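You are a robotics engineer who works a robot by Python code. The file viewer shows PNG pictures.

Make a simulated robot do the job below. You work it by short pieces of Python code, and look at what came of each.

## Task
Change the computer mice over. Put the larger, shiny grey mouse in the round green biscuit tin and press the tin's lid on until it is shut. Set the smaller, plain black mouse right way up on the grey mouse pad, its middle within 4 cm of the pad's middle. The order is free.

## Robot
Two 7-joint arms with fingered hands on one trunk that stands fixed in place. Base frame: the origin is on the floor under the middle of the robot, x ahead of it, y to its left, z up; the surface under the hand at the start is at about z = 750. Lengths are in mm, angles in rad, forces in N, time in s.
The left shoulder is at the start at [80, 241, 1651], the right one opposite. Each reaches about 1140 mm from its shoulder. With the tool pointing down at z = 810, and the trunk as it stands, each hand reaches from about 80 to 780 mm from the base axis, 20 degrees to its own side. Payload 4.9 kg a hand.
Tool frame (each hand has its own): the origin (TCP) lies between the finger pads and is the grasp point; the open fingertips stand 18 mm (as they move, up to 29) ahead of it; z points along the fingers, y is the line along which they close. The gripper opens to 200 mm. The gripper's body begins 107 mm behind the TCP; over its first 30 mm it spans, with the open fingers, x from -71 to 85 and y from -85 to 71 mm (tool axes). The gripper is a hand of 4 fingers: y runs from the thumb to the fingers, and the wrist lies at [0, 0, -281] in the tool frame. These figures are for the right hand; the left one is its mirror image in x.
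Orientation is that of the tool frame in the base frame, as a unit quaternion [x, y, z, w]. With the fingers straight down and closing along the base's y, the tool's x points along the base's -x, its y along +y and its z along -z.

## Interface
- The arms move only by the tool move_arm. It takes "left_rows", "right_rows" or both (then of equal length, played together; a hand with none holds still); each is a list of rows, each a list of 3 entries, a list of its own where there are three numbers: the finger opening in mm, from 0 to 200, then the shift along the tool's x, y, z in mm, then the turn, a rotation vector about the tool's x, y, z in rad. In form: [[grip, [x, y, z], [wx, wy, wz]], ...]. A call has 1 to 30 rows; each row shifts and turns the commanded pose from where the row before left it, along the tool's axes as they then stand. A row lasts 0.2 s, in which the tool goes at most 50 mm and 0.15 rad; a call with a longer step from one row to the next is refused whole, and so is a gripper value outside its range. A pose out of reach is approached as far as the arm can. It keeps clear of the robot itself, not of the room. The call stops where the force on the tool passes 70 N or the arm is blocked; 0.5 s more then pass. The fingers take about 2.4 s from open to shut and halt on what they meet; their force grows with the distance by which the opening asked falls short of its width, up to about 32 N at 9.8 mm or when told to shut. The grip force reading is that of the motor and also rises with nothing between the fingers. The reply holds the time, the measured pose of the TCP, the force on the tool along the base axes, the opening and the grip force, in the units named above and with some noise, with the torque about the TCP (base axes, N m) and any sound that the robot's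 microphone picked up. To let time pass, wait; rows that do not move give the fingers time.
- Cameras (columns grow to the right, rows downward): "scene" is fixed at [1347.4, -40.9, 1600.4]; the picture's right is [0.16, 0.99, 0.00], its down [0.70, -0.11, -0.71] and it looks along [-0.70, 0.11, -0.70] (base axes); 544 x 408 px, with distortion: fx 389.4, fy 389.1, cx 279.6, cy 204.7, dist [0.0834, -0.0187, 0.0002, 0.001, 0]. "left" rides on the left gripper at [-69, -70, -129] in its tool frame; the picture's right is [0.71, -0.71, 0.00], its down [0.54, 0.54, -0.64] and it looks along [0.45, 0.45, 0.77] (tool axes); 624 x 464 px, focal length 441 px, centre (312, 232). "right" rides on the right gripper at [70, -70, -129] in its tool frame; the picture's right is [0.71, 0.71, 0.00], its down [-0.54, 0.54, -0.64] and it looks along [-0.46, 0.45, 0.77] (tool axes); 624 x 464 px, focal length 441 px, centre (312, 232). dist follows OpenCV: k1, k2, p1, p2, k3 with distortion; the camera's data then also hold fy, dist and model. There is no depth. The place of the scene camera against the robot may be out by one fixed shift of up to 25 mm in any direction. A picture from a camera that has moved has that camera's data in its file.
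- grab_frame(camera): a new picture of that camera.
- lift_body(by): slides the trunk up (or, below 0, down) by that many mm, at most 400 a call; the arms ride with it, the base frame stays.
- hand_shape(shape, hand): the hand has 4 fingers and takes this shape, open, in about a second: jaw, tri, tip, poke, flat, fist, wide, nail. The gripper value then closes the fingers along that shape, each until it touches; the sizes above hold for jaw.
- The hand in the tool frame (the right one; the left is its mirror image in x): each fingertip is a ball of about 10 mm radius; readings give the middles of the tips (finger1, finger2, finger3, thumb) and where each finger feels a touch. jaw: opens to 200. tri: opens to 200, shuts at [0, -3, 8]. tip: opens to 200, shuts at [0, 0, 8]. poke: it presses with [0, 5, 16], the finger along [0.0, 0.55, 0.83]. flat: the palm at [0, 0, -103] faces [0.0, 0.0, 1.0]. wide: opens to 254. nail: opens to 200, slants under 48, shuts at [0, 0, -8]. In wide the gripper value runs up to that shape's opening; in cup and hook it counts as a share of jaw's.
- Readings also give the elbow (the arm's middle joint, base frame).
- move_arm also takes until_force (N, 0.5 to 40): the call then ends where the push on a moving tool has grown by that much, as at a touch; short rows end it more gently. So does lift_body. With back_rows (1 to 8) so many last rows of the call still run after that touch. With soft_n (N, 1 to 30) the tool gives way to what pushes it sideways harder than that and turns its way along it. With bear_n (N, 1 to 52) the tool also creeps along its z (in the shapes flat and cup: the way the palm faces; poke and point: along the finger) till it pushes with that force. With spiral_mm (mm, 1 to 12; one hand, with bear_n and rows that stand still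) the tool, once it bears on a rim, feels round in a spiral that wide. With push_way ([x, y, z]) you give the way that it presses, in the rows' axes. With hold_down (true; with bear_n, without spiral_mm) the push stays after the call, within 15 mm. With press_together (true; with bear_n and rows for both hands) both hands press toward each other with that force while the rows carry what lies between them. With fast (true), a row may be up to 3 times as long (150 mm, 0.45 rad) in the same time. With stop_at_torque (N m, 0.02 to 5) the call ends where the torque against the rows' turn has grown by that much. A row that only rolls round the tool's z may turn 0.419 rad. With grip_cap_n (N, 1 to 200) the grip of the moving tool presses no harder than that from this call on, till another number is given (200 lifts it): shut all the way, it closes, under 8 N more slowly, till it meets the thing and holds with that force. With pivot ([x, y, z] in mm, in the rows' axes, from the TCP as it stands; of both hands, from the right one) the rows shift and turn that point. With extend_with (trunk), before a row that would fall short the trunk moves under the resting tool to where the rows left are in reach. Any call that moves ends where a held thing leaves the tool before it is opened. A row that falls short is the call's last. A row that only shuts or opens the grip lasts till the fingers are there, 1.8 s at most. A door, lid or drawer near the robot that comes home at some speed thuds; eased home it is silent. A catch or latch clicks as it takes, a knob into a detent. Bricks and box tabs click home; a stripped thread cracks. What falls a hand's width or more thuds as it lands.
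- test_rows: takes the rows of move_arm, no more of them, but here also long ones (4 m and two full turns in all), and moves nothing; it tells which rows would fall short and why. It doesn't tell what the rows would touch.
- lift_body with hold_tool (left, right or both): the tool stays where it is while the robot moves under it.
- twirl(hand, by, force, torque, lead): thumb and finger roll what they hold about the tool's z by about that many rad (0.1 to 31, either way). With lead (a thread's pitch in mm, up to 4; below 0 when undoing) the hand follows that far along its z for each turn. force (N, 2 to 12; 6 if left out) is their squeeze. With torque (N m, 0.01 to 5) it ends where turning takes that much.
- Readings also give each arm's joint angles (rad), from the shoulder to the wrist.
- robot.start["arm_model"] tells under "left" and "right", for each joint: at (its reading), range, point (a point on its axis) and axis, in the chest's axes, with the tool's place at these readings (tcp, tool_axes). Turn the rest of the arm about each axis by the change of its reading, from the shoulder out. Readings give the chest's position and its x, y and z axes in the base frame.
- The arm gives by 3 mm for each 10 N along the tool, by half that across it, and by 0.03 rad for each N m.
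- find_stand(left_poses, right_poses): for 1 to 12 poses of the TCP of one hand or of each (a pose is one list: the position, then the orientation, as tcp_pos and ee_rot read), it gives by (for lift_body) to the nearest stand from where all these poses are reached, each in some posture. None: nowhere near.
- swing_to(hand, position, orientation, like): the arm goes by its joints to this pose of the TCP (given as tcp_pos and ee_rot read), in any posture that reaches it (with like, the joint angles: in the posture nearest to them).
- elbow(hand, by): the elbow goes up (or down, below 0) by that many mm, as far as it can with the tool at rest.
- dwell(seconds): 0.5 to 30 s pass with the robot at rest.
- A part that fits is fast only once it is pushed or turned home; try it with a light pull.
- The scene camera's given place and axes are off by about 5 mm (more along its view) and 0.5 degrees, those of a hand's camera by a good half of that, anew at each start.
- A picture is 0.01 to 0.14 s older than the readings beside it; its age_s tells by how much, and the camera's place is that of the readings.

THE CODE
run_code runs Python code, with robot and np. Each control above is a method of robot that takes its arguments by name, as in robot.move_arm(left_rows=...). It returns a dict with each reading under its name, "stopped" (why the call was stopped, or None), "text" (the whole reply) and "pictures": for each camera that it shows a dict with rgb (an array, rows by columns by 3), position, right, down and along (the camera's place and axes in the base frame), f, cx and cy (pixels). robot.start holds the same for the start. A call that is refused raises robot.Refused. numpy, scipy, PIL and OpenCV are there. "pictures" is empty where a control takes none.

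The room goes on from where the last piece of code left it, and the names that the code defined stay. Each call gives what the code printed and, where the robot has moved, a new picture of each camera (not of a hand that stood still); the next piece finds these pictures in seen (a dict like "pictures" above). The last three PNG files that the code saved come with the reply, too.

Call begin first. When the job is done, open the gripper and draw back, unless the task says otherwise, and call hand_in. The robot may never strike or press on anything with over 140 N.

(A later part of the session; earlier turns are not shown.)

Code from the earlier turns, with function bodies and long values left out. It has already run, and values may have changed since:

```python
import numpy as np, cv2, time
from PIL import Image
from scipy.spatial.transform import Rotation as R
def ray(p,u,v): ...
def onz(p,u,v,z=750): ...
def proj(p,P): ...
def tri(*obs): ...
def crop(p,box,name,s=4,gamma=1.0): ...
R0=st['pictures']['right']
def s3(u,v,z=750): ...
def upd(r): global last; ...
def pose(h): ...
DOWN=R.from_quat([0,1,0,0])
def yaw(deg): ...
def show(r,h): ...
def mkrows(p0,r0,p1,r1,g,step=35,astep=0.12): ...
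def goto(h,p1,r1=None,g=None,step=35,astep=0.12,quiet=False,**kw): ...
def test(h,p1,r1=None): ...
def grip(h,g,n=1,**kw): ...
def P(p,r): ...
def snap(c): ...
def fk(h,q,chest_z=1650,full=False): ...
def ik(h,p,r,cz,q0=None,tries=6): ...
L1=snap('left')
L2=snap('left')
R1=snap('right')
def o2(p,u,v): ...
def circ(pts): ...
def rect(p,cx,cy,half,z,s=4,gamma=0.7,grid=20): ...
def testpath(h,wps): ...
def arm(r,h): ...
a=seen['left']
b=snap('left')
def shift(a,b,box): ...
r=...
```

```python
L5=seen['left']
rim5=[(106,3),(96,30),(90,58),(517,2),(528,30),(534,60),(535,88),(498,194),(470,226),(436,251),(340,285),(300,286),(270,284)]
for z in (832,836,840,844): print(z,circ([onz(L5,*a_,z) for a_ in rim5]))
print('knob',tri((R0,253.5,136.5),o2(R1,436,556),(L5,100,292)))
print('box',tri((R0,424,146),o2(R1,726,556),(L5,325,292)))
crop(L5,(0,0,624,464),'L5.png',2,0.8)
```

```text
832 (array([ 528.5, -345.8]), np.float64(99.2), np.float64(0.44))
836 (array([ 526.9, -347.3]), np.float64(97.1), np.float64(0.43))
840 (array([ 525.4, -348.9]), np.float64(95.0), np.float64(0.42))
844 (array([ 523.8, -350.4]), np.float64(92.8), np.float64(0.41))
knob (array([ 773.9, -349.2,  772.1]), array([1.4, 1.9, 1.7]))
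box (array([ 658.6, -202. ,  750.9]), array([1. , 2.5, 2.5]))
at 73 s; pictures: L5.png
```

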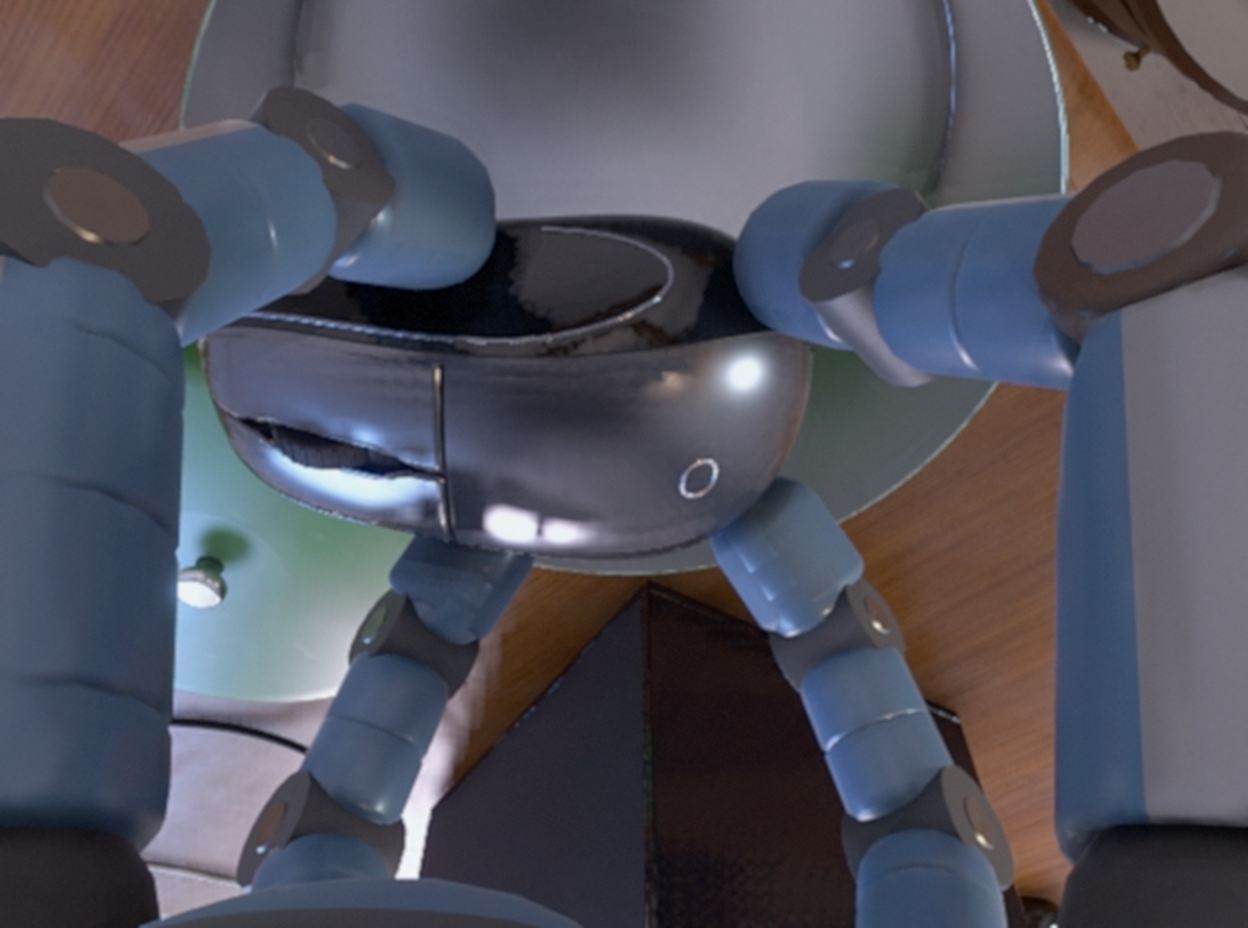

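```python
r=goto('left',[528,-347,815],yaw(-90),step=8,until_force=4);arm(r,'left')
L6=snap('left');crop(L6,(0,0,624,464),'L6.png',1,0.8)
if not r['stopped']:
    r=goto('left',[528,-347,768],yaw(-90),step=3,until_force=3);arm(r,'left')
    r=upd(robot.dwell(seconds=0.5));show(r,'left');print(r.get('left_mean force'),r['left_fingertips'],r.get('left_touch'))
```

```text
t 76.3 stop None pos [528.5, -348.3, 815.0] q [0.71, 0.704, -0.001, 0.0] F [-0.3, 0.2, -0.3] T [0.03, -0.01, 0.03] open 76.9 ff 15.7
  q [-1.47, 1.136, 1.517, 1.075, -1.155, -1.408, 0.367] elbow [160.3, -159.1, 1181.5] chest [2.1, -6.0, 1366.2] []
t 79.5 stop stopped in row 14 (left hand): the force on the tool changed by as much as was asked; the commanded pose now lies on the row's line, as far along as the tool got pos [528.5, -344.6, 780.8] q [0.706, 0.708, -0.001, -0.002] F [0.6, 0.6, 0.1] T [0.03, -0.01, 0.02] open 76.6 ff 16.0
  q [-1.443, 1.11, 1.536, 1.009, -1.155, -1.358, 0.4] elbow [173.4, -154.8, 1165.9] chest [4.9, -6.0, 1364.4] []
t 80.0 stop None pos [528.3, -344.6, 780.8] q [0.706, 0.708, -0.001, -0.001] F [0.1, 0.0, -0.4] T [-0.01, 0.01, 0.0] open 75.3 ff 16.0
[0.0, 0.23, -0.75] [[-45.8, -7.6, 7.9], [5.4, 45.1, 7.1], [41.1, -0.1, 4.9], [0.4, -40.0, 5.3]] [[-43.8, -2.0, 17.7], [0.4, 44.5, 17.9], [34.4, 0.0, 7.2], [-1.1, -33.3, 8.3]]
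at 80 s; pictures: scene, left, L6.png
```

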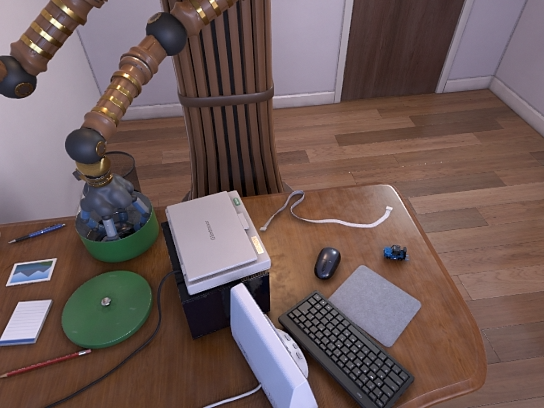

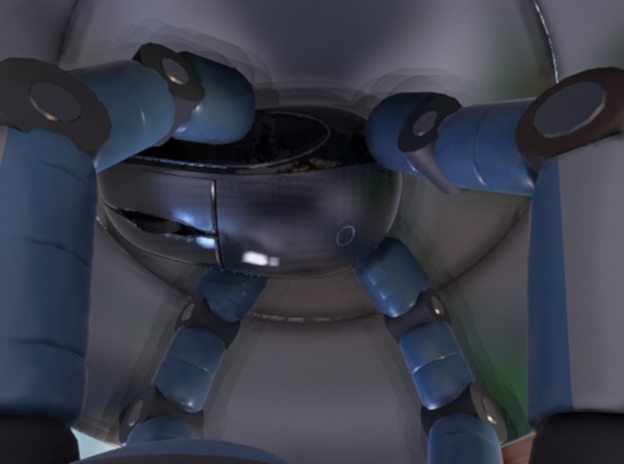

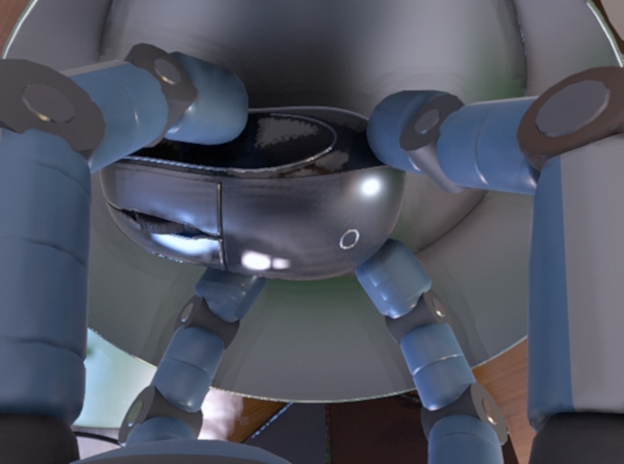

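```python
r=goto('left',[528.3,-346,774],yaw(-90),step=1,until_force=2.5)
r=upd(robot.dwell(seconds=0.5));show(r,'left');print(r.get('left_mean force'),r['left_fingertips'],r.get('left_touch'))
```

```text
t 81.1 stop stopped in row 3 (left hand): the force on the tool changed by as much as was asked; the commanded pose now lies on the row's line, as far along as the tool got pos [528.7, -345.3, 780.2] q [0.706, 0.708, -0.001, -0.002] F [0.1, 0.3, -0.5] T [0.05, 0.02, 0.0] open 75.3 ff 16.2
t 81.6 stop None pos [528.7, -345.2, 780.1] q [0.706, 0.708, -0.001, -0.002] F [0.1, -0.1, -0.7] T [0.05, 0.01, 0.01] open 75.3 ff 16.6
[-0.21, -0.33, -0.38] [[-44.4, -7.6, 7.3], [5.4, 45.1, 7.1], [40.0, 0.1, 4.6], [0.4, -40.0, 5.3]] [[-43.7, -1.4, 17.0], [0.4, 44.3, 18.7], [32.6, -0.6, 7.3], [-1.5, -32.5, 8.1]]
at 82 s; pictures: scene
```

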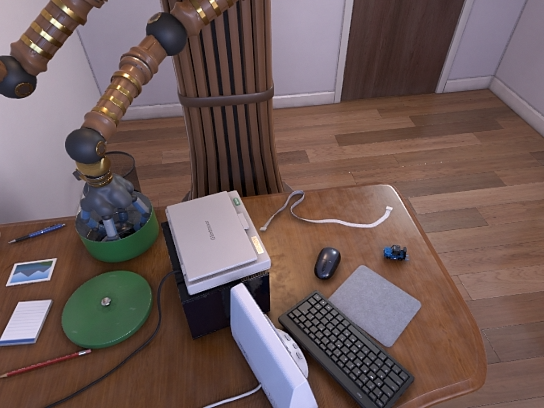

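```python
r=goto('left',[528.5,-346,777.5],yaw(-90),step=1,until_force=6)
r=upd(robot.dwell(seconds=0.5));show(r,'left');print(r.get('left_mean force'),r['left_fingertips'],r.get('left_touch'))
r=grip('left',94,n=3);print(r['text'])
```

```text
t 82.4 stop None pos [527.0, -347.3, 779.5] q [0.706, 0.708, 0.002, 0.001] F [0.7, 0.3, 3.8] T [0.01, 0.06, 0.01] open 75.7 ff 15.6
t 82.9 stop None pos [527.2, -347.4, 779.4] q [0.706, 0.708, 0.001, 0.002] F [-0.3, 0.1, 4.1] T [-0.01, 0.04, 0.0] open 75.7 ff 16.2
[-0.28, 0.93, 5.25] [[-44.4, -7.6, 7.3], [5.4, 45.1, 7.1], [40.0, 0.1, 4.6], [0.4, -40.0, 5.3]] [[-43.9, -2.3, 17.0], [0.1, 43.8, 17.8], [32.3, -0.4, 7.0], [-0.8, -32.8, 7.6]]
t 89.4 stop None pos [527.2, -347.4, 779.6] q [0.706, 0.708, 0.001, 0.002] F [1.8, -0.2, 0.2] T [-0.15, 0.33, 0.03] open 85.0 ff 0.1
t: 89.4
left_tcp_pos: [527.2, -347.4, 779.6]
left_ee_rot: [0.706, 0.708, 0.001, 0.002]
left_contact_force: [1.8, -0.2, 0.2]
left_mean force: [0.84, -0.38, -0.37]
left_torque: [-0.15, 0.33, 0.03]
left_opening: 85.0
left_finger_force: 0.1
left_shape: jaw
left_fingertips: [[-52.0, 0.7, 7.8], [0.4, 52.9, 7.8], [50.6, 0.3, 7.8], [-0.9, -51.5, 8.5]]
left_touch: [[-93.6, -1.7, -51.1], [1.5, 93.4, -50.8], [92.0, 0.4, -51.0], [-2.7, -95.0, -52.0]]
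left_joint angles: [-1.45, 1.107, 1.532, 1.014, -1.15, -1.356, 0.401]
left_elbow: [167.7, -151.4, 1169.0]
right_tcp_pos: [678.7, -621.3, 1291.4]
right_ee_rot: [-0.001, 0.867, -0.001, 0.498]
right_contact_force: [-0.6, 0.4, -0.4]
right_mean force: [0.04, -0.02, -0.12]
right_torque: [-0.03, 0.0, 0.0]
right_opening: 98.2
right_finger_force: 0.0
right_shape: jaw
right_fingertips: [[58.9, 0.1, 8.4], [-0.1, 59.3, 7.4], [-59.1, -0.8, 7.4], [-0.3, -58.2, 8.1]]
right_joint angles: [1.251, 0.827, -0.531, 2.049, 0.927, -1.592, -1.606]
right_elbow: [210.4, -569.1, 1086.5]
left joints allow a turn about the tool's z of: [3.665, -2.618]
trunk travel left (down, up): [-382.0, 458.0]
chest position: [4.4, -5.4, 1365.1]
chest axes: [[1.0, 0.0, -0.0031], [0.0, 1.0, 0.0042], [0.0031, -0.0042, 1.0]]
at 90 s; pictures: scene, left
```

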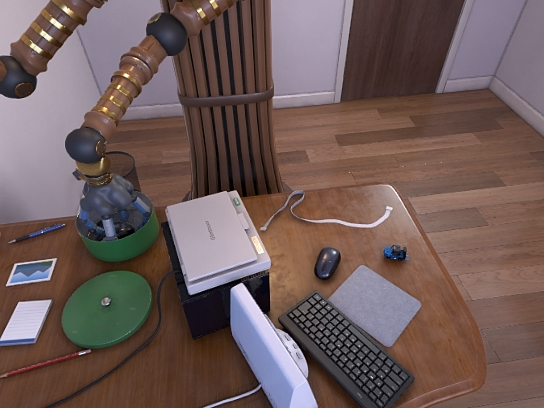

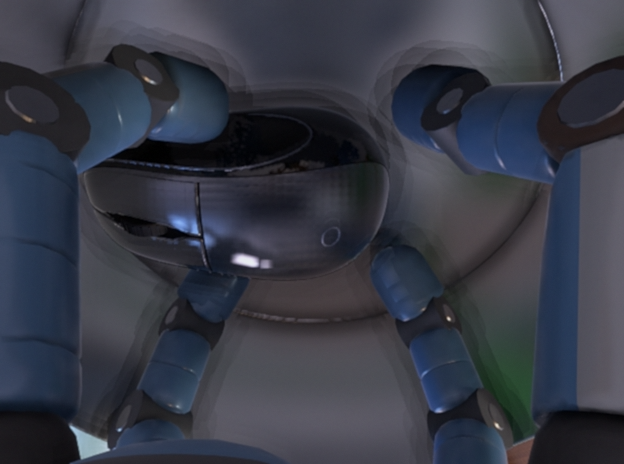

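```python
r=grip('left',79,n=3);print(r.get('left_mean force'),r['left_fingertips'],r.get('left_touch'))
```

```text
t 92.8 stop stopped in row 3 (left hand): the held thing left the tool; the commanded pose is now the measured one pos [526.5, -346.2, 781.1] q [0.706, 0.708, 0.002, 0.003] F [-0.2, -0.7, 1.7] T [-0.04, -0.06, 0.01] open 79.4 ff 0.1
[0.02, -0.14, 0.05] [[-51.3, -0.5, 8.9], [1.7, 50.5, 9.3], [49.8, 0.2, 8.0], [-0.2, -48.9, 7.7]] [[-47.9, 3.8, 17.5], [-4.0, 48.0, 17.8], [92.7, 0.3, -50.7], None]
at 93 s; pictures: scene, left
```

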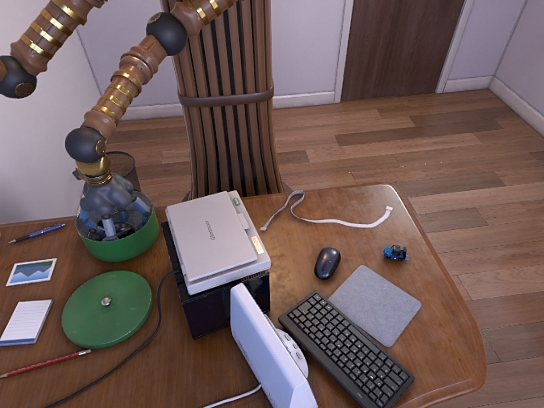

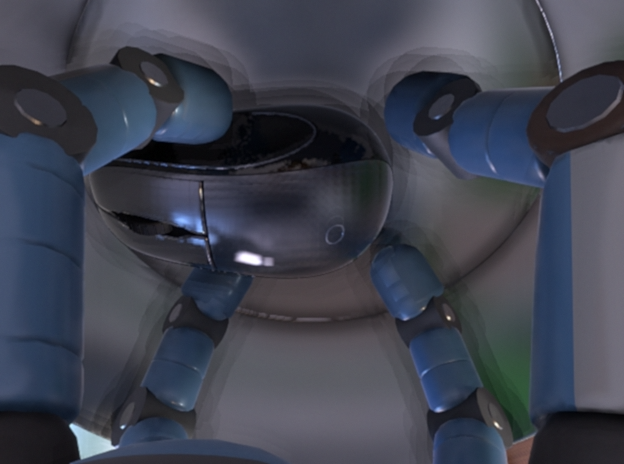

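```python
r=goto('left',[527,-347,795],yaw(-90),step=2)
r=upd(robot.dwell(seconds=0.5));show(r,'left');print(r.get('left_mean force'),r['left_fingertips'],r.get('left_touch'))
```

```text
t 94.8 stop None pos [527.7, -346.5, 794.1] q [0.707, 0.708, -0.001, -0.005] F [-0.6, -0.8, -1.3] T [0.03, 0.01, 0.0] open 79.0 ff 0.1
t 95.3 stop None pos [527.7, -346.4, 794.0] q [0.707, 0.708, -0.001, -0.005] F [-0.5, -1.2, -1.6] T [0.04, 0.01, -0.03] open 79.4 ff 0.0
[0.13, -0.09, -1.22] [[-49.9, -0.8, 8.1], [1.8, 50.0, 8.7], [49.0, 0.3, 8.3], [-0.2, -48.9, 7.7]] [[-48.1, 3.7, 18.8], [-3.9, 48.6, 19.5], None, None]
at 95 s; pictures: scene, left
```

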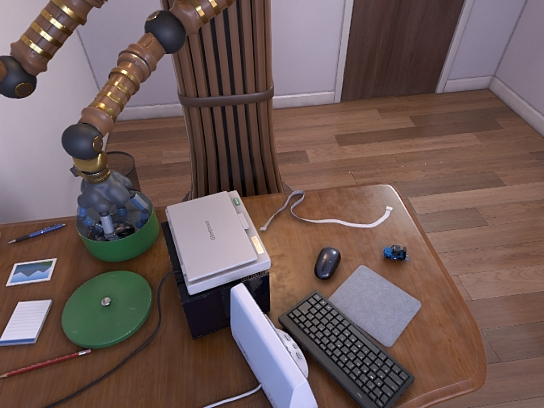

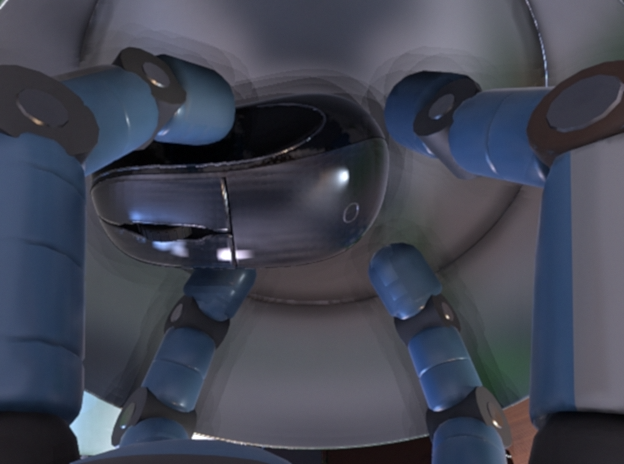

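```python
r=goto('left',[527.5,-347,786],yaw(-90),step=2,until_force=3)
r=grip('left',87,n=2);print(r.get('left_mean force'),r['left_fingertips'],r.get('left_touch'))
```

```text
t 96.8 stop None pos [527.8, -346.8, 786.5] q [0.707, 0.708, -0.001, 0.001] F [0.0, 0.4, -1.1] T [0.02, 0.02, 0.02] open 78.9 ff 0.0
t 98.0 stop None pos [527.5, -347.0, 786.3] q [0.707, 0.707, -0.001, 0.001] F [-0.7, 1.7, 1.0] T [-0.03, 0.08, -0.03] open 85.1 ff 0.1
[-0.21, 0.56, -0.27] [[-51.2, 1.3, 7.3], [-1.1, 51.9, 8.1], [51.1, 0.2, 7.7], [0.0, -52.5, 7.8]] [[-93.0, 0.0, -48.8], [2.0, 93.0, -49.2], [93.1, 0.3, -49.3], [-1.6, -95.3, -48.7]]
at 98 s; pictures: scene, left
```

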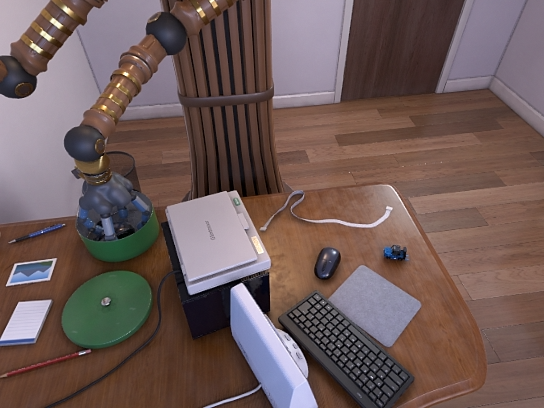

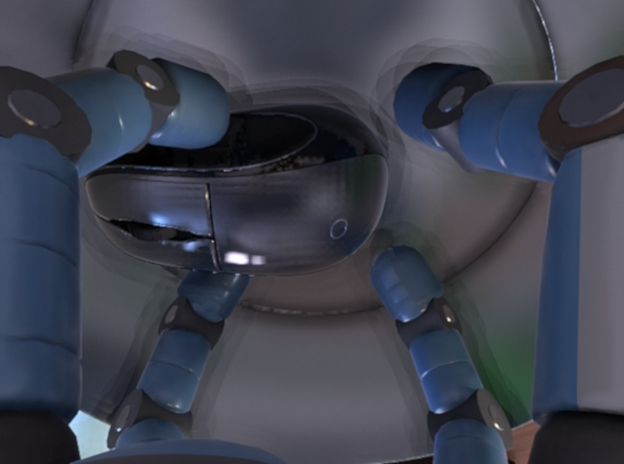

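```python
r=goto('left',[527.5,-347,793],yaw(-90),step=1.5)
r=upd(robot.dwell(seconds=0.5));show(r,'left');print(r.get('left_mean force'),r['left_fingertips'],r.get('left_touch'))
```

```text
t 99.5 stop None pos [526.4, -348.9, 791.7] q [0.706, 0.708, 0.001, 0.002] F [0.5, 0.5, -0.4] T [0.01, 0.03, 0.01] open 88.1 ff 0.1
t 100.0 stop None pos [526.7, -348.9, 791.7] q [0.706, 0.708, 0.0, 0.003] F [-0.6, -0.1, 0.2] T [-0.01, 0.05, -0.01] open 88.0 ff 0.0
[0.15, -0.12, 0.04] [[-53.5, -0.3, 7.6], [-0.3, 52.7, 8.3], [54.8, -0.4, 8.4], [0.0, -52.5, 7.8]] None
at 100 s; pictures: scene, left
```

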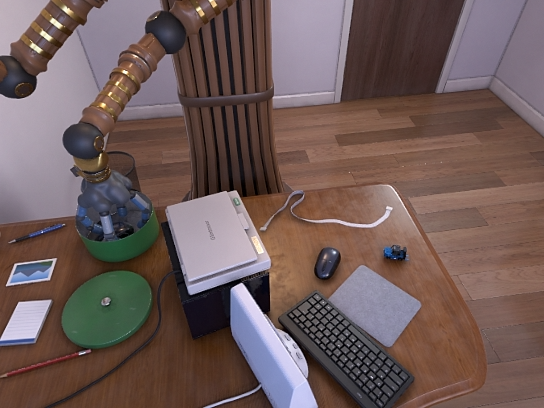

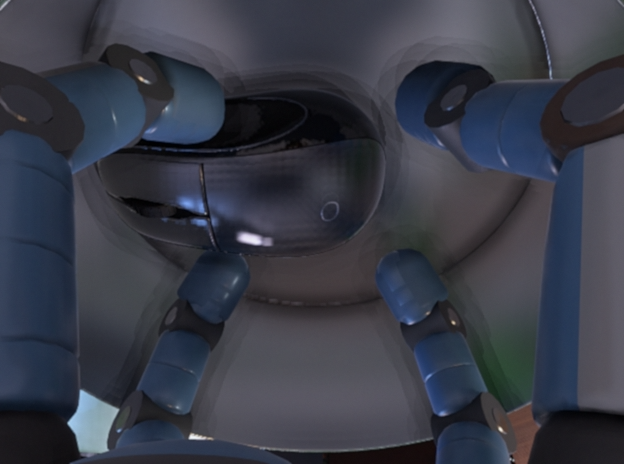

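```python
r=goto('left',[527,-348,830],yaw(-90),step=6);print(r.get('left_touch'))
r=goto('left',[527,-348,890],yaw(-90),step=15)
L7=snap('left');crop(L7,(0,0,624,464),'L7.png',1,0.8)
for p in ([510,-230,890],[505,20,885],[590,190,870]):
    r=goto('left',p,yaw(-90),step=30);arm(r,'left')
    assert not r['stopped']
r=goto('left',[725,203.5,825],yaw(-77),g=115,step=20);arm(r,'left')
```

```text
t 102.0 stop None pos [529.5, -347.7, 830.3] q [0.709, 0.705, 0.001, -0.001] F [1.1, 0.3, 0.6] T [-0.01, 0.05, -0.01] open 87.9 ff 0.1
None
t 103.2 stop None pos [525.9, -347.3, 888.2] q [0.707, 0.708, 0.001, 0.0] F [0.0, 1.4, -0.7] T [-0.01, 0.01, -0.01] open 87.9 ff 0.1
t 104.4 stop None pos [510.7, -228.9, 891.8] q [0.707, 0.708, 0.001, 0.002] F [-1.0, -0.2, 0.3] T [-0.01, -0.01, 0.02] open 87.9 ff 0.1
  q [-1.634, 1.147, 1.559, 1.599, -1.141, -1.588, 0.045] elbow [93.8, -170.5, 1179.0] chest [3.3, -5.1, 1365.8] []
t 106.7 stop None pos [506.2, 21.7, 885.7] q [0.707, 0.708, -0.003, -0.002] F [0.2, -0.3, 0.5] T [0.01, -0.01, 0.02] open 87.9 ff 0.1
  q [-1.566, 1.002, 1.686, 2.059, -1.011, -1.744, -0.476] elbow [122.3, -132.3, 1119.4] chest [4.7, -4.1, 1364.6] []
t 108.5 stop None pos [589.4, 187.8, 871.2] q [0.708, 0.706, -0.002, -0.001] F [-0.1, -0.1, 1.6] T [-0.03, 0.03, -0.01] open 87.9 ff 0.1
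  q [-1.141, 0.925, 1.606, 1.953, -0.949, -1.773, -0.759] elbow [266.1, -68.0, 1097.3] chest [4.2, -3.1, 1363.9] []
t 110.5 stop None pos [725.1, 202.4, 824.8] q [0.623, 0.782, 0.001, -0.001] F [0.2, -0.3, -0.3] T [0.01, 0.01, -0.01] open 114.8 ff 0.1
  q [-0.831, 1.004, 1.503, 1.482, -0.997, -1.578, -0.403] elbow [364.5, -9.6, 1128.1] chest [7.0, -3.5, 1365.0] []
at 111 s; pictures: scene, left, L7.png
```

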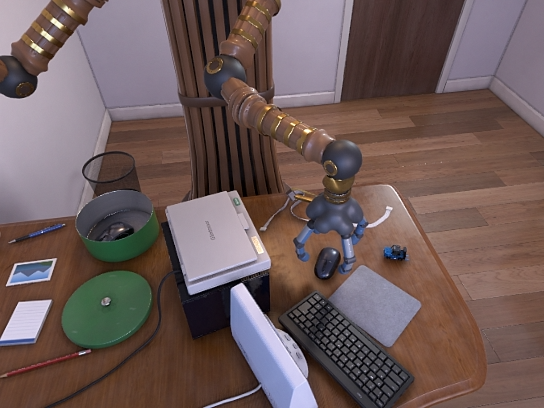

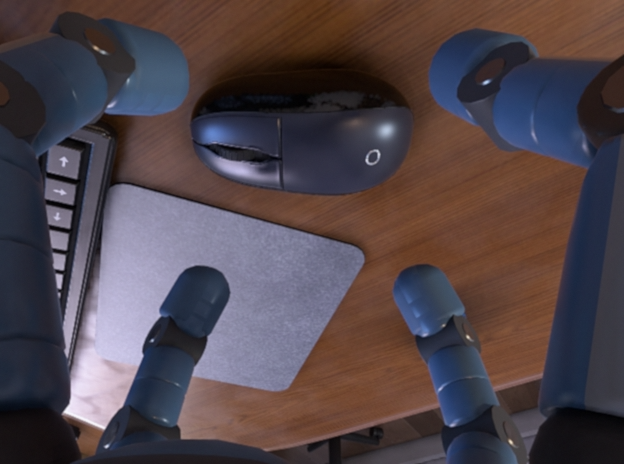

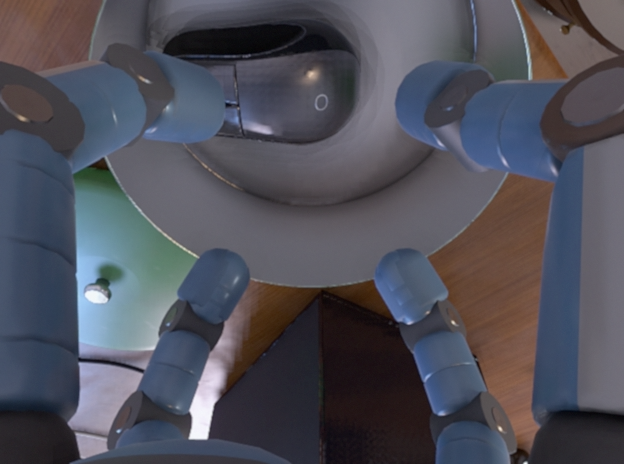

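```python
L8=seen['left']
print('logo',tri(o2(L1,565,223),o2(L2,250,126),(L8,372,157)),'seam',tri(o2(L1,503,289),o2(L2,281,240),(L8,281,159)))
pc=[onz(L8,*a_,756) for a_ in [(362,252),(286,390),(97,352),(112,186)]];print(pc,np.mean(pc,0))
im=rect(L8,725,203,100,766,s=4)
for k in range(4):
    d=67*np.array([np.cos(np.radians(-77+90*k)),np.sin(np.radians(-77+90*k))])
    cv2.circle(im,(int((100-d[1])*4),int((100-d[0])*4)),40,(255,0,0),1)
Image.fromarray(im).save('m4.png')
```

```text
logo (array([701.5, 217.9, 783.5]), array([0.6, 0.5, 0.6])) seam (array([735. , 195.7, 786.7]), array([0.5, 0.3, 0.3]))
[array([742.2, 289.5, 756. ]), array([870.1, 395.4, 756. ]), array([961. , 274.1, 756. ]), array([833.4, 175.1, 756. ])] [851.7 283.5 756. ]
at 111 s; pictures: m4.png
```

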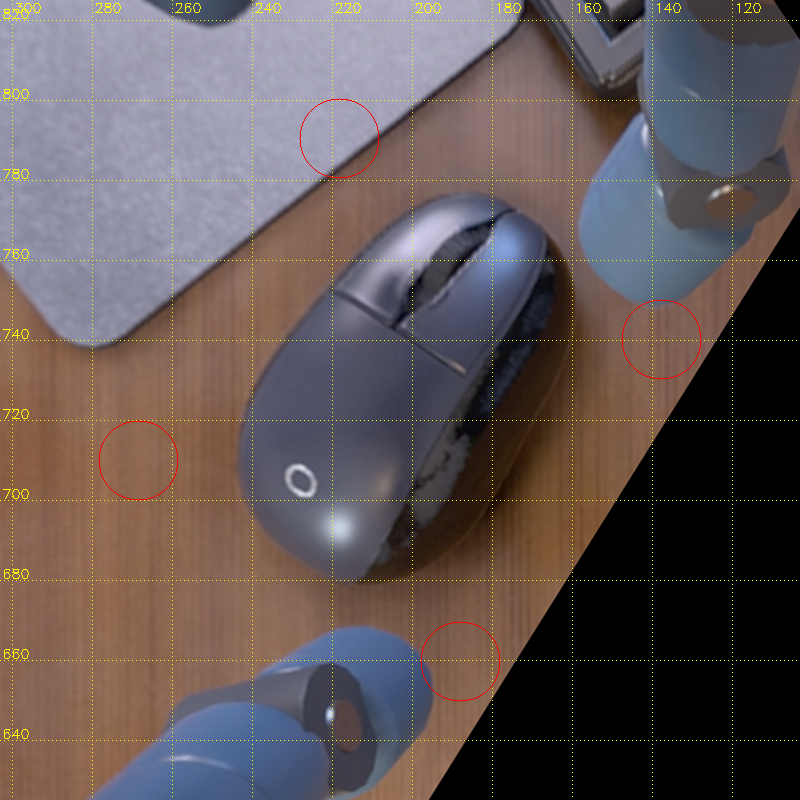

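```python
r=goto('left',[727,201.5,776],yaw(-78),g=96,step=7,until_force=4);print(r.get('left_touch'))
r=grip('left',0,n=5,grip_cap_n=9);print(r.get('left_mean force'),r['left_fingertips'],r.get('left_touch'))
```

```text
t 112.9 stop None pos [726.9, 203.6, 775.9] q [0.628, 0.779, 0.003, 0.0] F [-0.4, -0.2, -0.4] T [0.02, -0.01, -0.01] open 95.8 ff 0.0
None
t 115.3 stop None pos [726.9, 203.4, 776.3] q [0.628, 0.779, 0.003, 0.0] F [0.1, -0.2, 0.3] T [0.0, -0.06, 0.03] open 71.1 ff 9.1
[-0.13, 0.05, 0.16] [[-42.5, -0.8, 7.3], [0.9, 46.0, 7.1], [45.9, 1.2, 7.7], [0.0, -43.4, 8.2]] [[-38.2, 4.0, 9.6], [-2.6, 40.3, 10.4], [39.6, -0.8, 10.0], [2.7, -35.9, 9.4]]
at 115 s; pictures: scene, left
```

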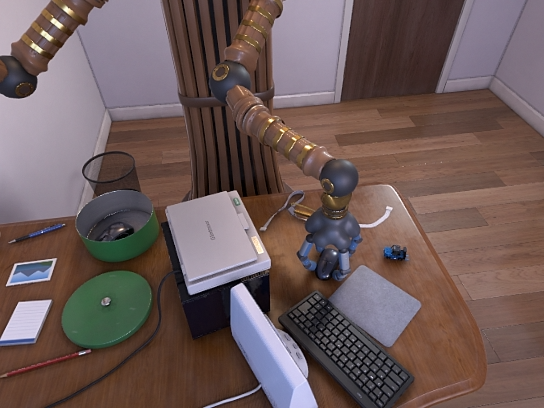

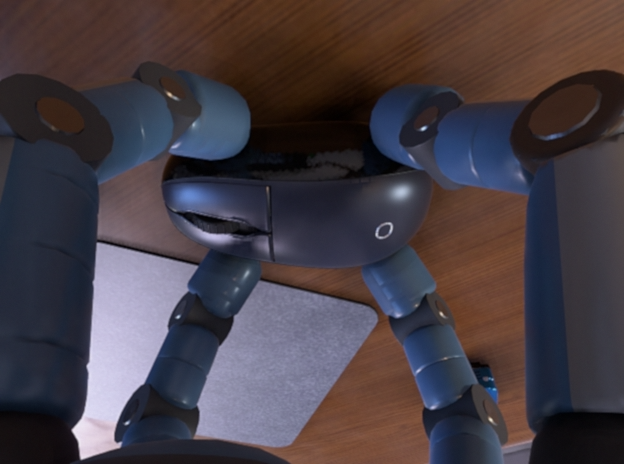

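```python
a=seen['left']
r=goto('left',[727,203,802],yaw(-78),step=5)
r=upd(robot.dwell(seconds=0.5));print(r.get('left_mean force'),r['left_fingertips'],r.get('left_touch'))
s=shift(a,snap('left'),(369,216,399,246));print(s)
if abs(s[0])<12 and abs(s[1])<8:
    r=goto('left',[852,285,802],yaw(-90),step=12);arm(r,'left')
    print(shift(a,snap('left'),(369,216,399,246)))
```

```text
t 116.9 stop None pos [726.9, 201.7, 801.4] q [0.631, 0.776, 0.0, 0.001] F [-0.2, -0.1, 0.2] T [0.01, 0.0, -0.01] open 71.1 ff 8.8
[-0.3, 0.12, -0.83] [[-42.8, -0.3, 6.9], [0.9, 46.0, 7.1], [45.6, 0.1, 7.6], [0.0, -43.4, 8.2]] [[-38.5, 5.3, 8.4], [-2.7, 40.1, 10.1], [39.8, -1.8, 10.2], [2.5, -36.0, 8.2]]
(np.int64(0), np.int64(0), np.float32(0.9581812))
t 120.5 stop None pos [853.4, 284.5, 803.2] q [0.708, 0.706, 0.0, 0.002] F [0.2, 0.0, -1.3] T [-0.02, -0.01, -0.01] open 71.2 ff 9.3
  q [-0.363, 1.086, 1.321, 0.855, -1.04, -1.422, -0.471] elbow [469.0, 137.4, 1164.5] chest [7.6, -2.2, 1366.2] []
(np.int64(-1), np.int64(-1), np.float32(0.96944773))
at 121 s; pictures: scene, left
```

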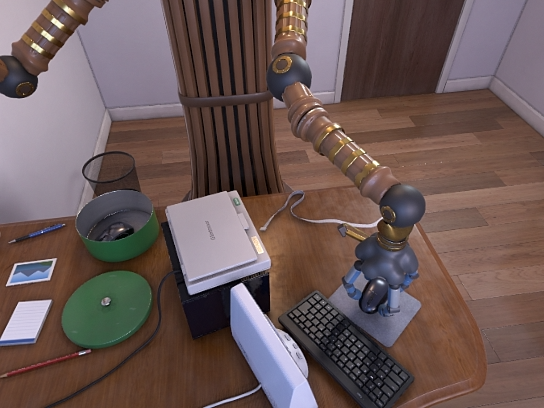

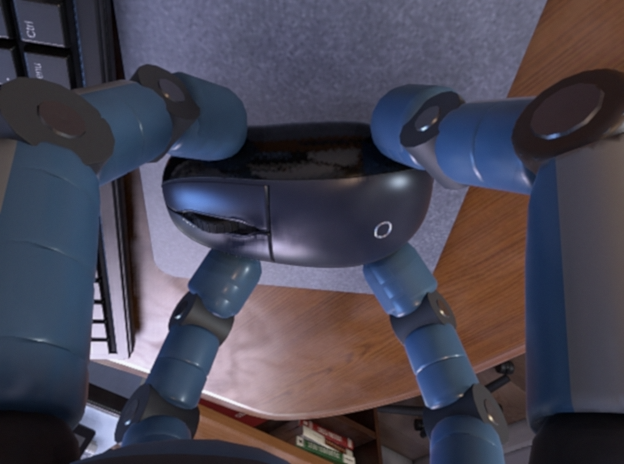

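```python
r=goto('left',[852,285,772],yaw(-90),step=2.5,until_force=3)
r=upd(robot.dwell(seconds=0.5));show(r,'left');print(r.get('left_mean force'),r.get('left_touch'))
if r['left_tcp_pos'][2]<783:
    r=grip('left',105,n=2);print(r.get('left_touch'))
    r=goto('left',[850,285,850],yaw(-90),step=10)
    r=goto('left',[770,300,900],yaw(-135),g=180,step=20);arm(r,'left')
```

```text
t 123.5 stop stopped in row 12 (left hand): the force on the tool changed by as much as was asked; the commanded pose now lies on the row's line, as far along as the tool got pos [852.8, 284.0, 779.6] q [0.707, 0.707, 0.001, 0.003] F [-0.3, -0.3, 0.9] T [-0.01, -0.04, -0.01] open 70.0 ff 8.3
t 124.0 stop None pos [852.9, 284.0, 779.6] q [0.707, 0.707, 0.001, 0.003] F [-0.6, -0.3, 1.2] T [-0.01, -0.06, -0.01] open 70.0 ff 9.3
[0.09, 0.16, 1.05] [[-38.2, 4.9, 10.0], [-2.4, 39.6, 10.2], [39.4, -3.0, 9.9], [3.7, -37.3, 8.8]]
t 125.5 stop None pos [853.3, 285.9, 778.1] q [0.707, 0.707, -0.001, -0.002] F [0.8, 0.3, -0.9] T [-0.01, 0.03, -0.03] open 104.6 ff 0.1
None
t 127.7 stop None pos [848.8, 283.5, 850.3] q [0.707, 0.707, 0.002, 0.002] F [0.9, 0.1, 0.0] T [-0.02, -0.01, 0.01] open 104.6 ff 0.0
t 129.6 stop None pos [769.0, 299.5, 900.4] q [0.924, 0.383, -0.002, -0.001] F [1.0, 0.5, -0.4] T [-0.03, 0.01, -0.01] open 180.3 ff 0.1
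  q [-0.559, 0.991, 1.225, 1.401, -0.929, -1.761, -1.461] elbow [424.9, 71.1, 1133.0] chest [6.6, -3.1, 1363.5] []
at 130 s; pictures: scene, left
```

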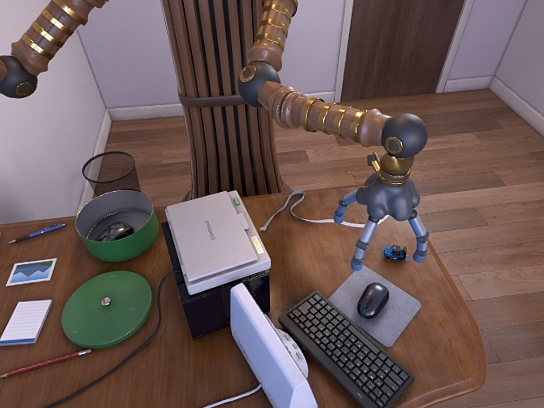

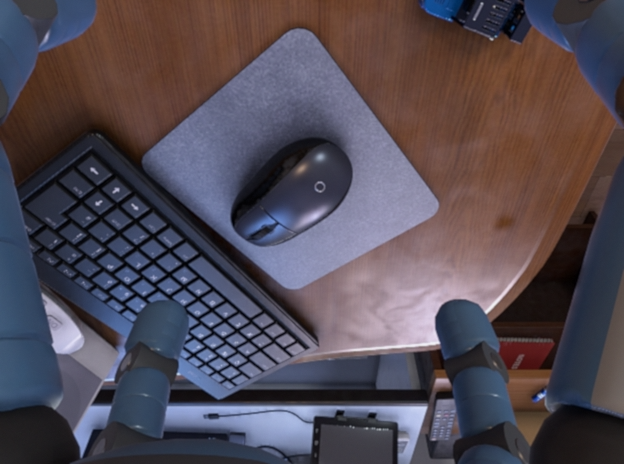

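```python
L9=seen['left']
pc=[onz(L9,*a_,755) for a_ in [(299,28),(439,207),(293,289),(142,163)]];print(np.mean(pc,0))
lg=onz(L9,320,187,787);sm=onz(L9,278,222,790);print(lg,sm,'mouse mid',lg+(sm-lg)*0.73)
r=upd(robot.lift_body(by=130));show(r,'left');arm(r,'left')
r=goto('left',[660,480,1020],yaw(-100),g=100);arm(r,'left')
testpath('right',[([680,-480,1100],R.from_euler('y',-20,degrees=True)*DOWN),([700,-430,930],yaw(0)),([772,-351,790],yaw(0)),([772,-351,900],yaw(0)),([528,-347,900],yaw(0))])
print(pose('right'))
```

```text
[853.9 287.  755. ]
[833.  304.4 787. ] [860.2 275.5 790. ] mouse mid [852.8 283.3 789.2]
t 131.8 stop None pos [769.9, 298.8, 1030.2] q [0.924, 0.384, -0.003, -0.002] F [-0.7, 0.0, 0.2] T [0.02, 0.07, 0.02] open 180.3 ff 0.1
  q [-0.562, 0.997, 1.236, 1.401, -0.937, -1.754, -1.464] elbow [422.7, 70.4, 1265.4] chest [7.3, -3.5, 1495.1] []
t 133.6 stop None pos [657.6, 480.9, 1021.1] q [0.768, 0.641, 0.0, 0.006] F [0.3, -0.2, -0.1] T [0.02, 0.02, -0.03] open 102.5 ff 6.3
  q [-0.4, 0.967, 1.379, 1.634, -0.951, -1.768, -1.288] elbow [436.4, 135.4, 1248.6] chest [6.1, -2.4, 1494.9] []
24 every row is in reach
right fingertips at the last pose, as now bent (base frame): [[471.0, -349.0, 892.0], [530.0, -290.0, 892.0], [589.0, -349.0, 892.0], [530.0, -408.0, 892.0]]
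(array([ 677.9, -620.3, 1421. ]), Rotation.from_matrix(array([[-0.5, -0. ,  0.9],
                            [-0. ,  1. ,  0. ],
                            [-0.9, -0. , -0.5]])))
at 134 s; pictures: scene, right, left
```

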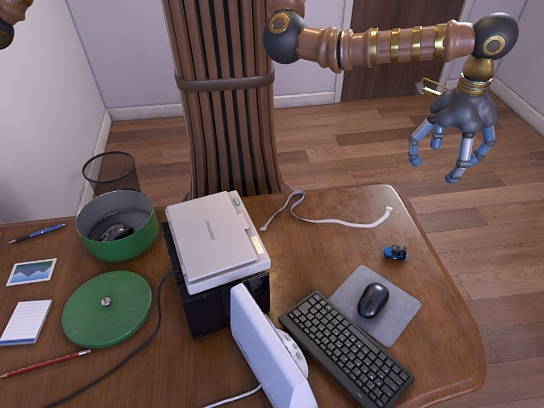

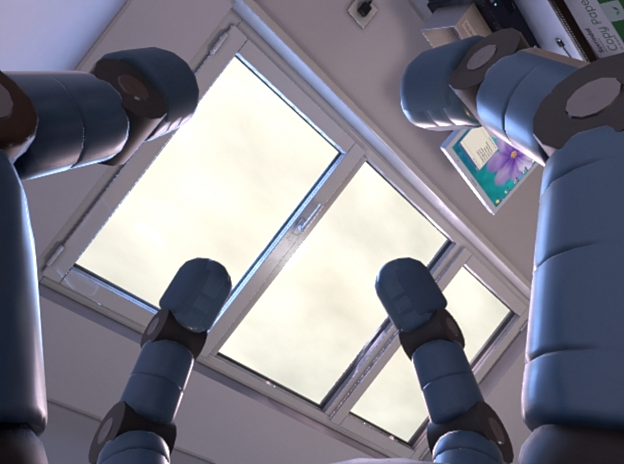

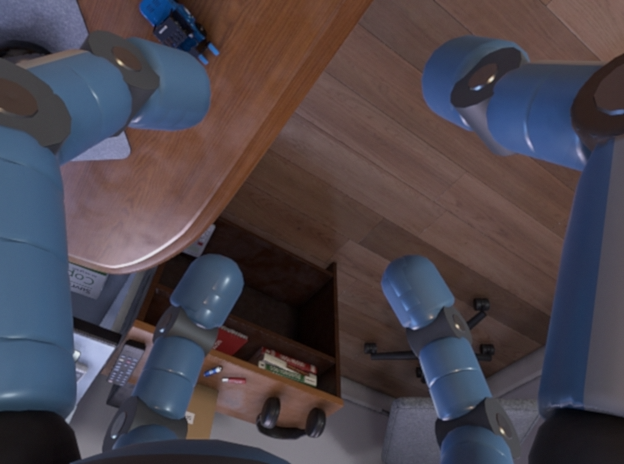

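```python
r=goto('right',[690,-480,1100],R.from_euler('y',-20,degrees=True)*DOWN,g=180);arm(r,'right')
r=goto('right',[710,-420,920],yaw(0),step=25);arm(r,'right')
R2=snap('right');crop(R2,(0,0,624,464),'R2.png',2,0.8)
r=goto('right',[690,-440,845],yaw(0),step=20,until_force=5);arm(r,'right')
R3=snap('right');crop(R3,(0,0,624,464),'R3.png',2,0.8)
```

```text
t 136.9 stop None pos [692.9, -480.4, 1102.4] q [0.001, 0.985, 0.0, 0.172] F [-0.4, -0.1, 0.6] T [0.0, 0.02, -0.02] open 179.7 ff 0.1
  q [1.11, 0.642, -0.904, 1.868, 0.592, -1.85, -1.499] elbow [236.5, -485.1, 1151.2] chest [7.2, -1.0, 1496.1] []
t 138.9 stop None pos [710.1, -421.2, 918.2] q [0.0, 1.0, -0.002, 0.002] F [0.1, 0.7, 0.8] T [-0.02, -0.01, 0.05] open 179.8 ff 0.1
  q [0.887, 0.66, -0.995, 1.403, 0.546, -1.761, -1.456] elbow [292.5, -447.2, 1156.7] chest [5.9, -1.0, 1494.7] []
t 143.2 stop None pos [688.5, -441.6, 843.7] q [0.0, 1.0, 0.0, 0.0] F [0.3, 0.0, -0.3] T [0.01, 0.01, 0.0] open 179.8 ff 0.1
  q [0.93, 0.593, -1.018, 1.307, 0.496, -1.634, -1.534] elbow [268.4, -434.3, 1137.1] chest [6.4, -1.2, 1495.0] []
at 143 s; pictures: scene, right, R2.png, R3.png
```

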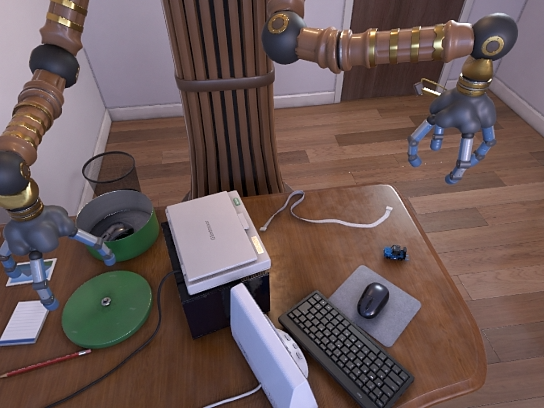

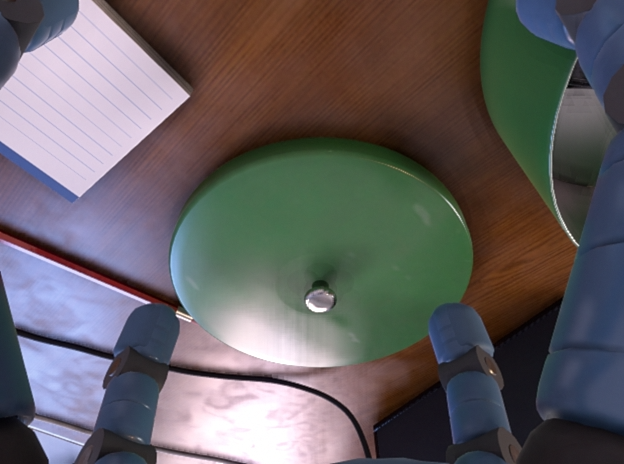

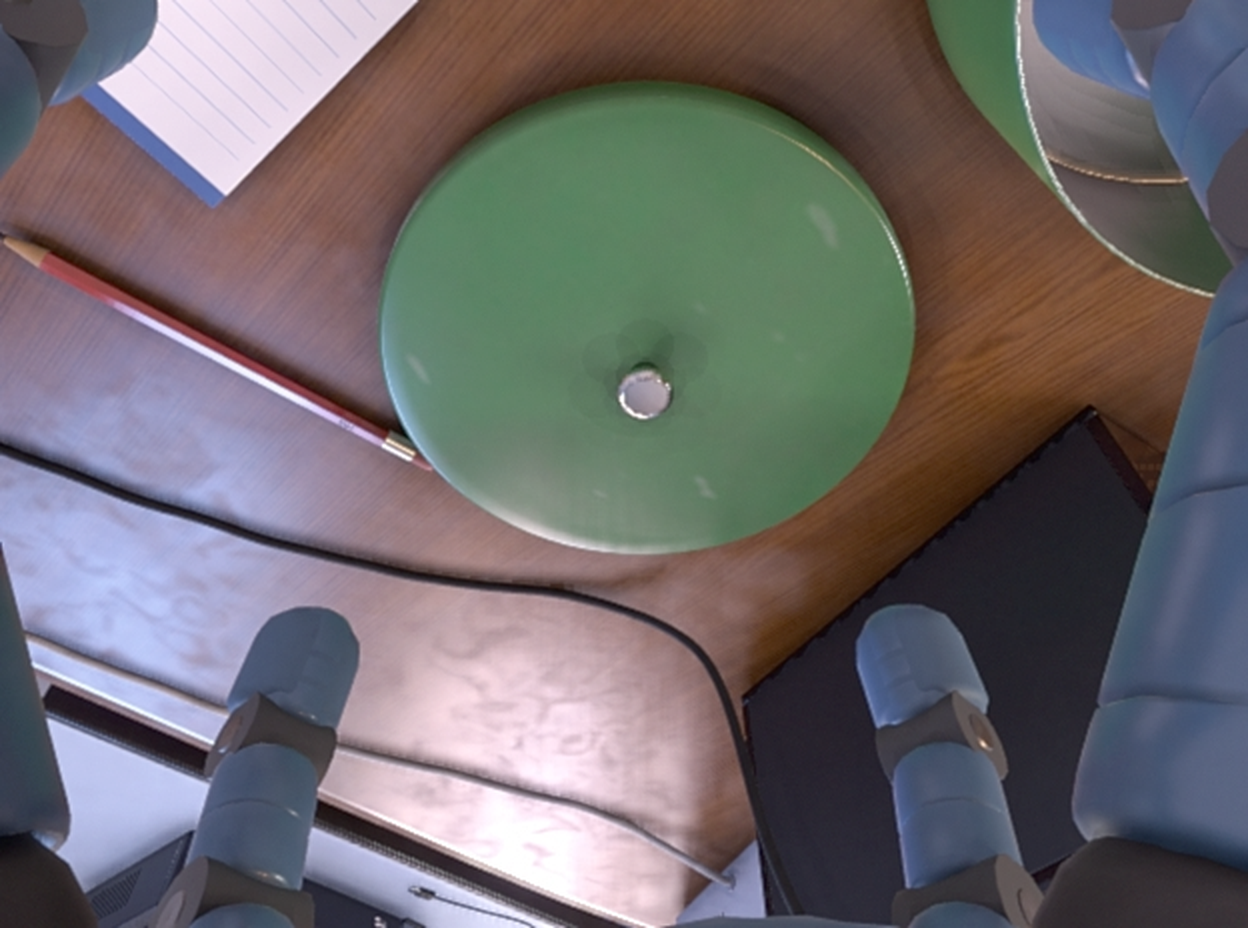

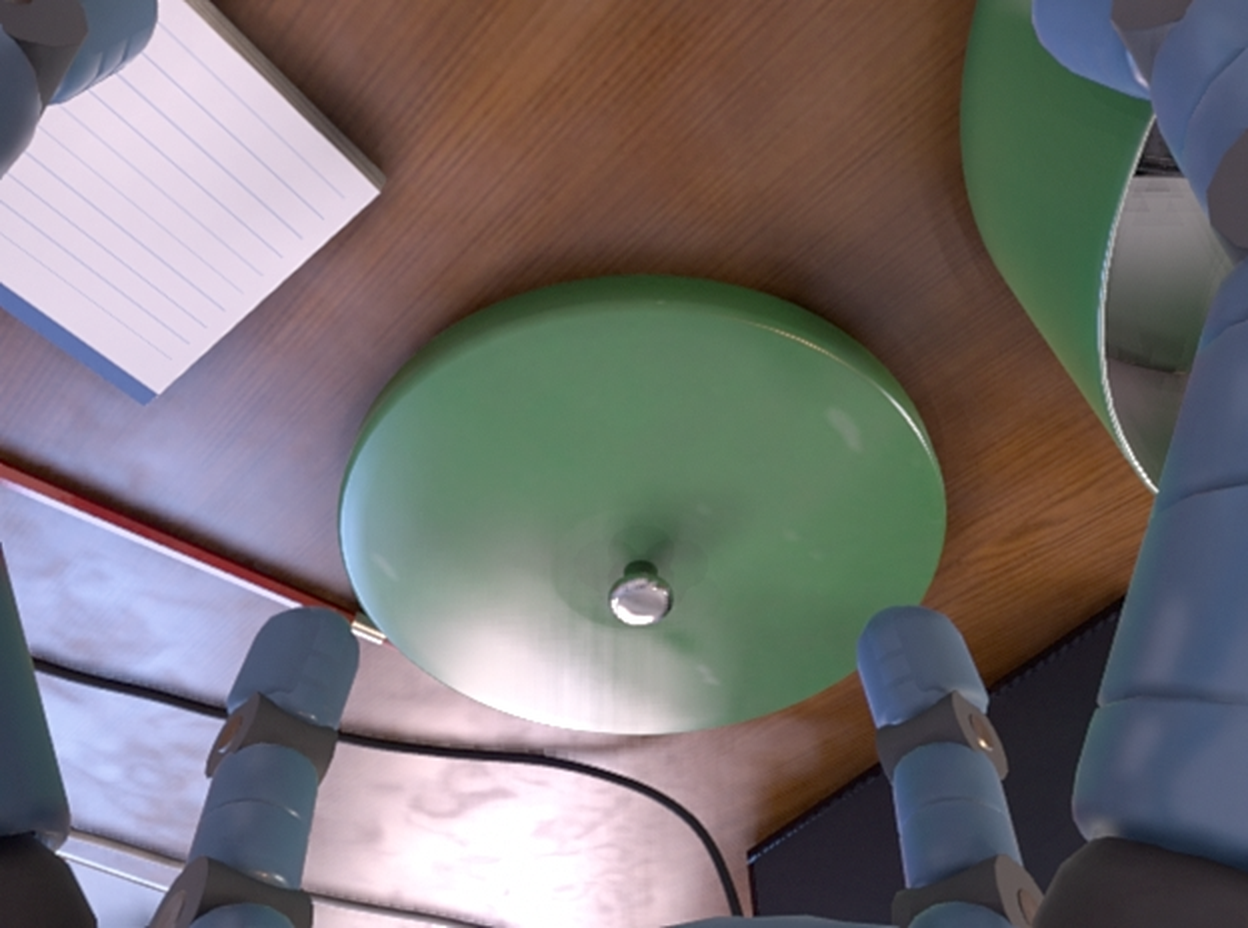

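```python
print('knob top',tri((R0,253.5,136.5),o2(R1,436,558),o2(R2,645,396),o2(R3,641,603)))
print('scuff',tri(o2(R2,822,224),o2(R3,843,428),(R0,311,72)),tri(o2(R2,418,368),o2(R3,385,566)),tri(o2(R2,704,486),o2(R3,706,672)))
print('knob dia',np.linalg.norm(onz(*o2(R3,609,598),780)-onz(*o2(R3,673,598),780)))
near3=[(365,420),(420,350),(500,301),(570,281),(645,274),(730,284),(810,313),(880,365),(925,430)]
far3=[(338,520),(352,592),(400,655),(480,705),(560,727),(645,735),(730,727),(820,693),(930,585),(946,515)]
near2=[(400,235),(450,160),(520,110),(590,85),(650,81),(730,94),(800,124),(870,190)]
far2=[(379,330),(395,410),(450,485),(540,538),(640,554),(740,540),(830,495),(890,415),(915,330)]
for z in (748,752,756): print('near',z,circ([onz(*o2(R3,*a_),z) for a_ in near3]),circ([onz(*o2(R2,*a_),z) for a_ in near2]))
for z in (760,764,768): print('far',z,circ([onz(*o2(R3,*a_),z) for a_ in far3]),circ([onz(*o2(R2,*a_),z) for a_ in far2]))
crop(R3,(280,255,360,330),'k3.png',10,0.8);crop(L7,(60,255,140,330),'k7.png',10,0.8)
```

```text
knob top (array([ 765.6, -354. ,  785.7]), array([0.8, 0.9, 0.3, 1.2]))
scuff (array([ 682.2, -355.6,  772.8]), array([0.4, 0.9, 0.6])) (array([ 824.2, -414.7,  771. ]), array([0.8, 0.8])) (array([ 788.5, -294.2,  768.9]), array([0.4, 0.4]))
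knob dia 20.977585358937823
near 748 (array([ 768.9, -348.7]), np.float64(102.3), np.float64(0.24)) (array([ 768.1, -351.5]), np.float64(101.5), np.float64(0.26))
near 752 (array([ 766.1, -351.5]), np.float64(100.4), np.float64(0.23)) (array([ 766.4, -353.3]), np.float64(100.1), np.float64(0.25))
near 756 (array([ 763.4, -354.3]), np.float64(98.6), np.float64(0.23)) (array([ 764.6, -355.2]), np.float64(98.8), np.float64(0.25))
far 760 (array([ 772.1, -345.6]), np.float64(104.0), np.float64(0.56)) (array([ 770.2, -348.8]), np.float64(102.6), np.float64(0.68))
far 764 (array([ 769.2, -348.6]), np.float64(102.0), np.float64(0.55)) (array([ 768.4, -350.8]), np.float64(101.1), np.float64(0.67))
far 768 (array([ 766.3, -351.7]), np.float64(100.1), np.float64(0.54)) (array([ 766.5, -352.8]), np.float64(99.7), np.float64(0.66))
at 143 s; pictures: k3.png, k7.png
```

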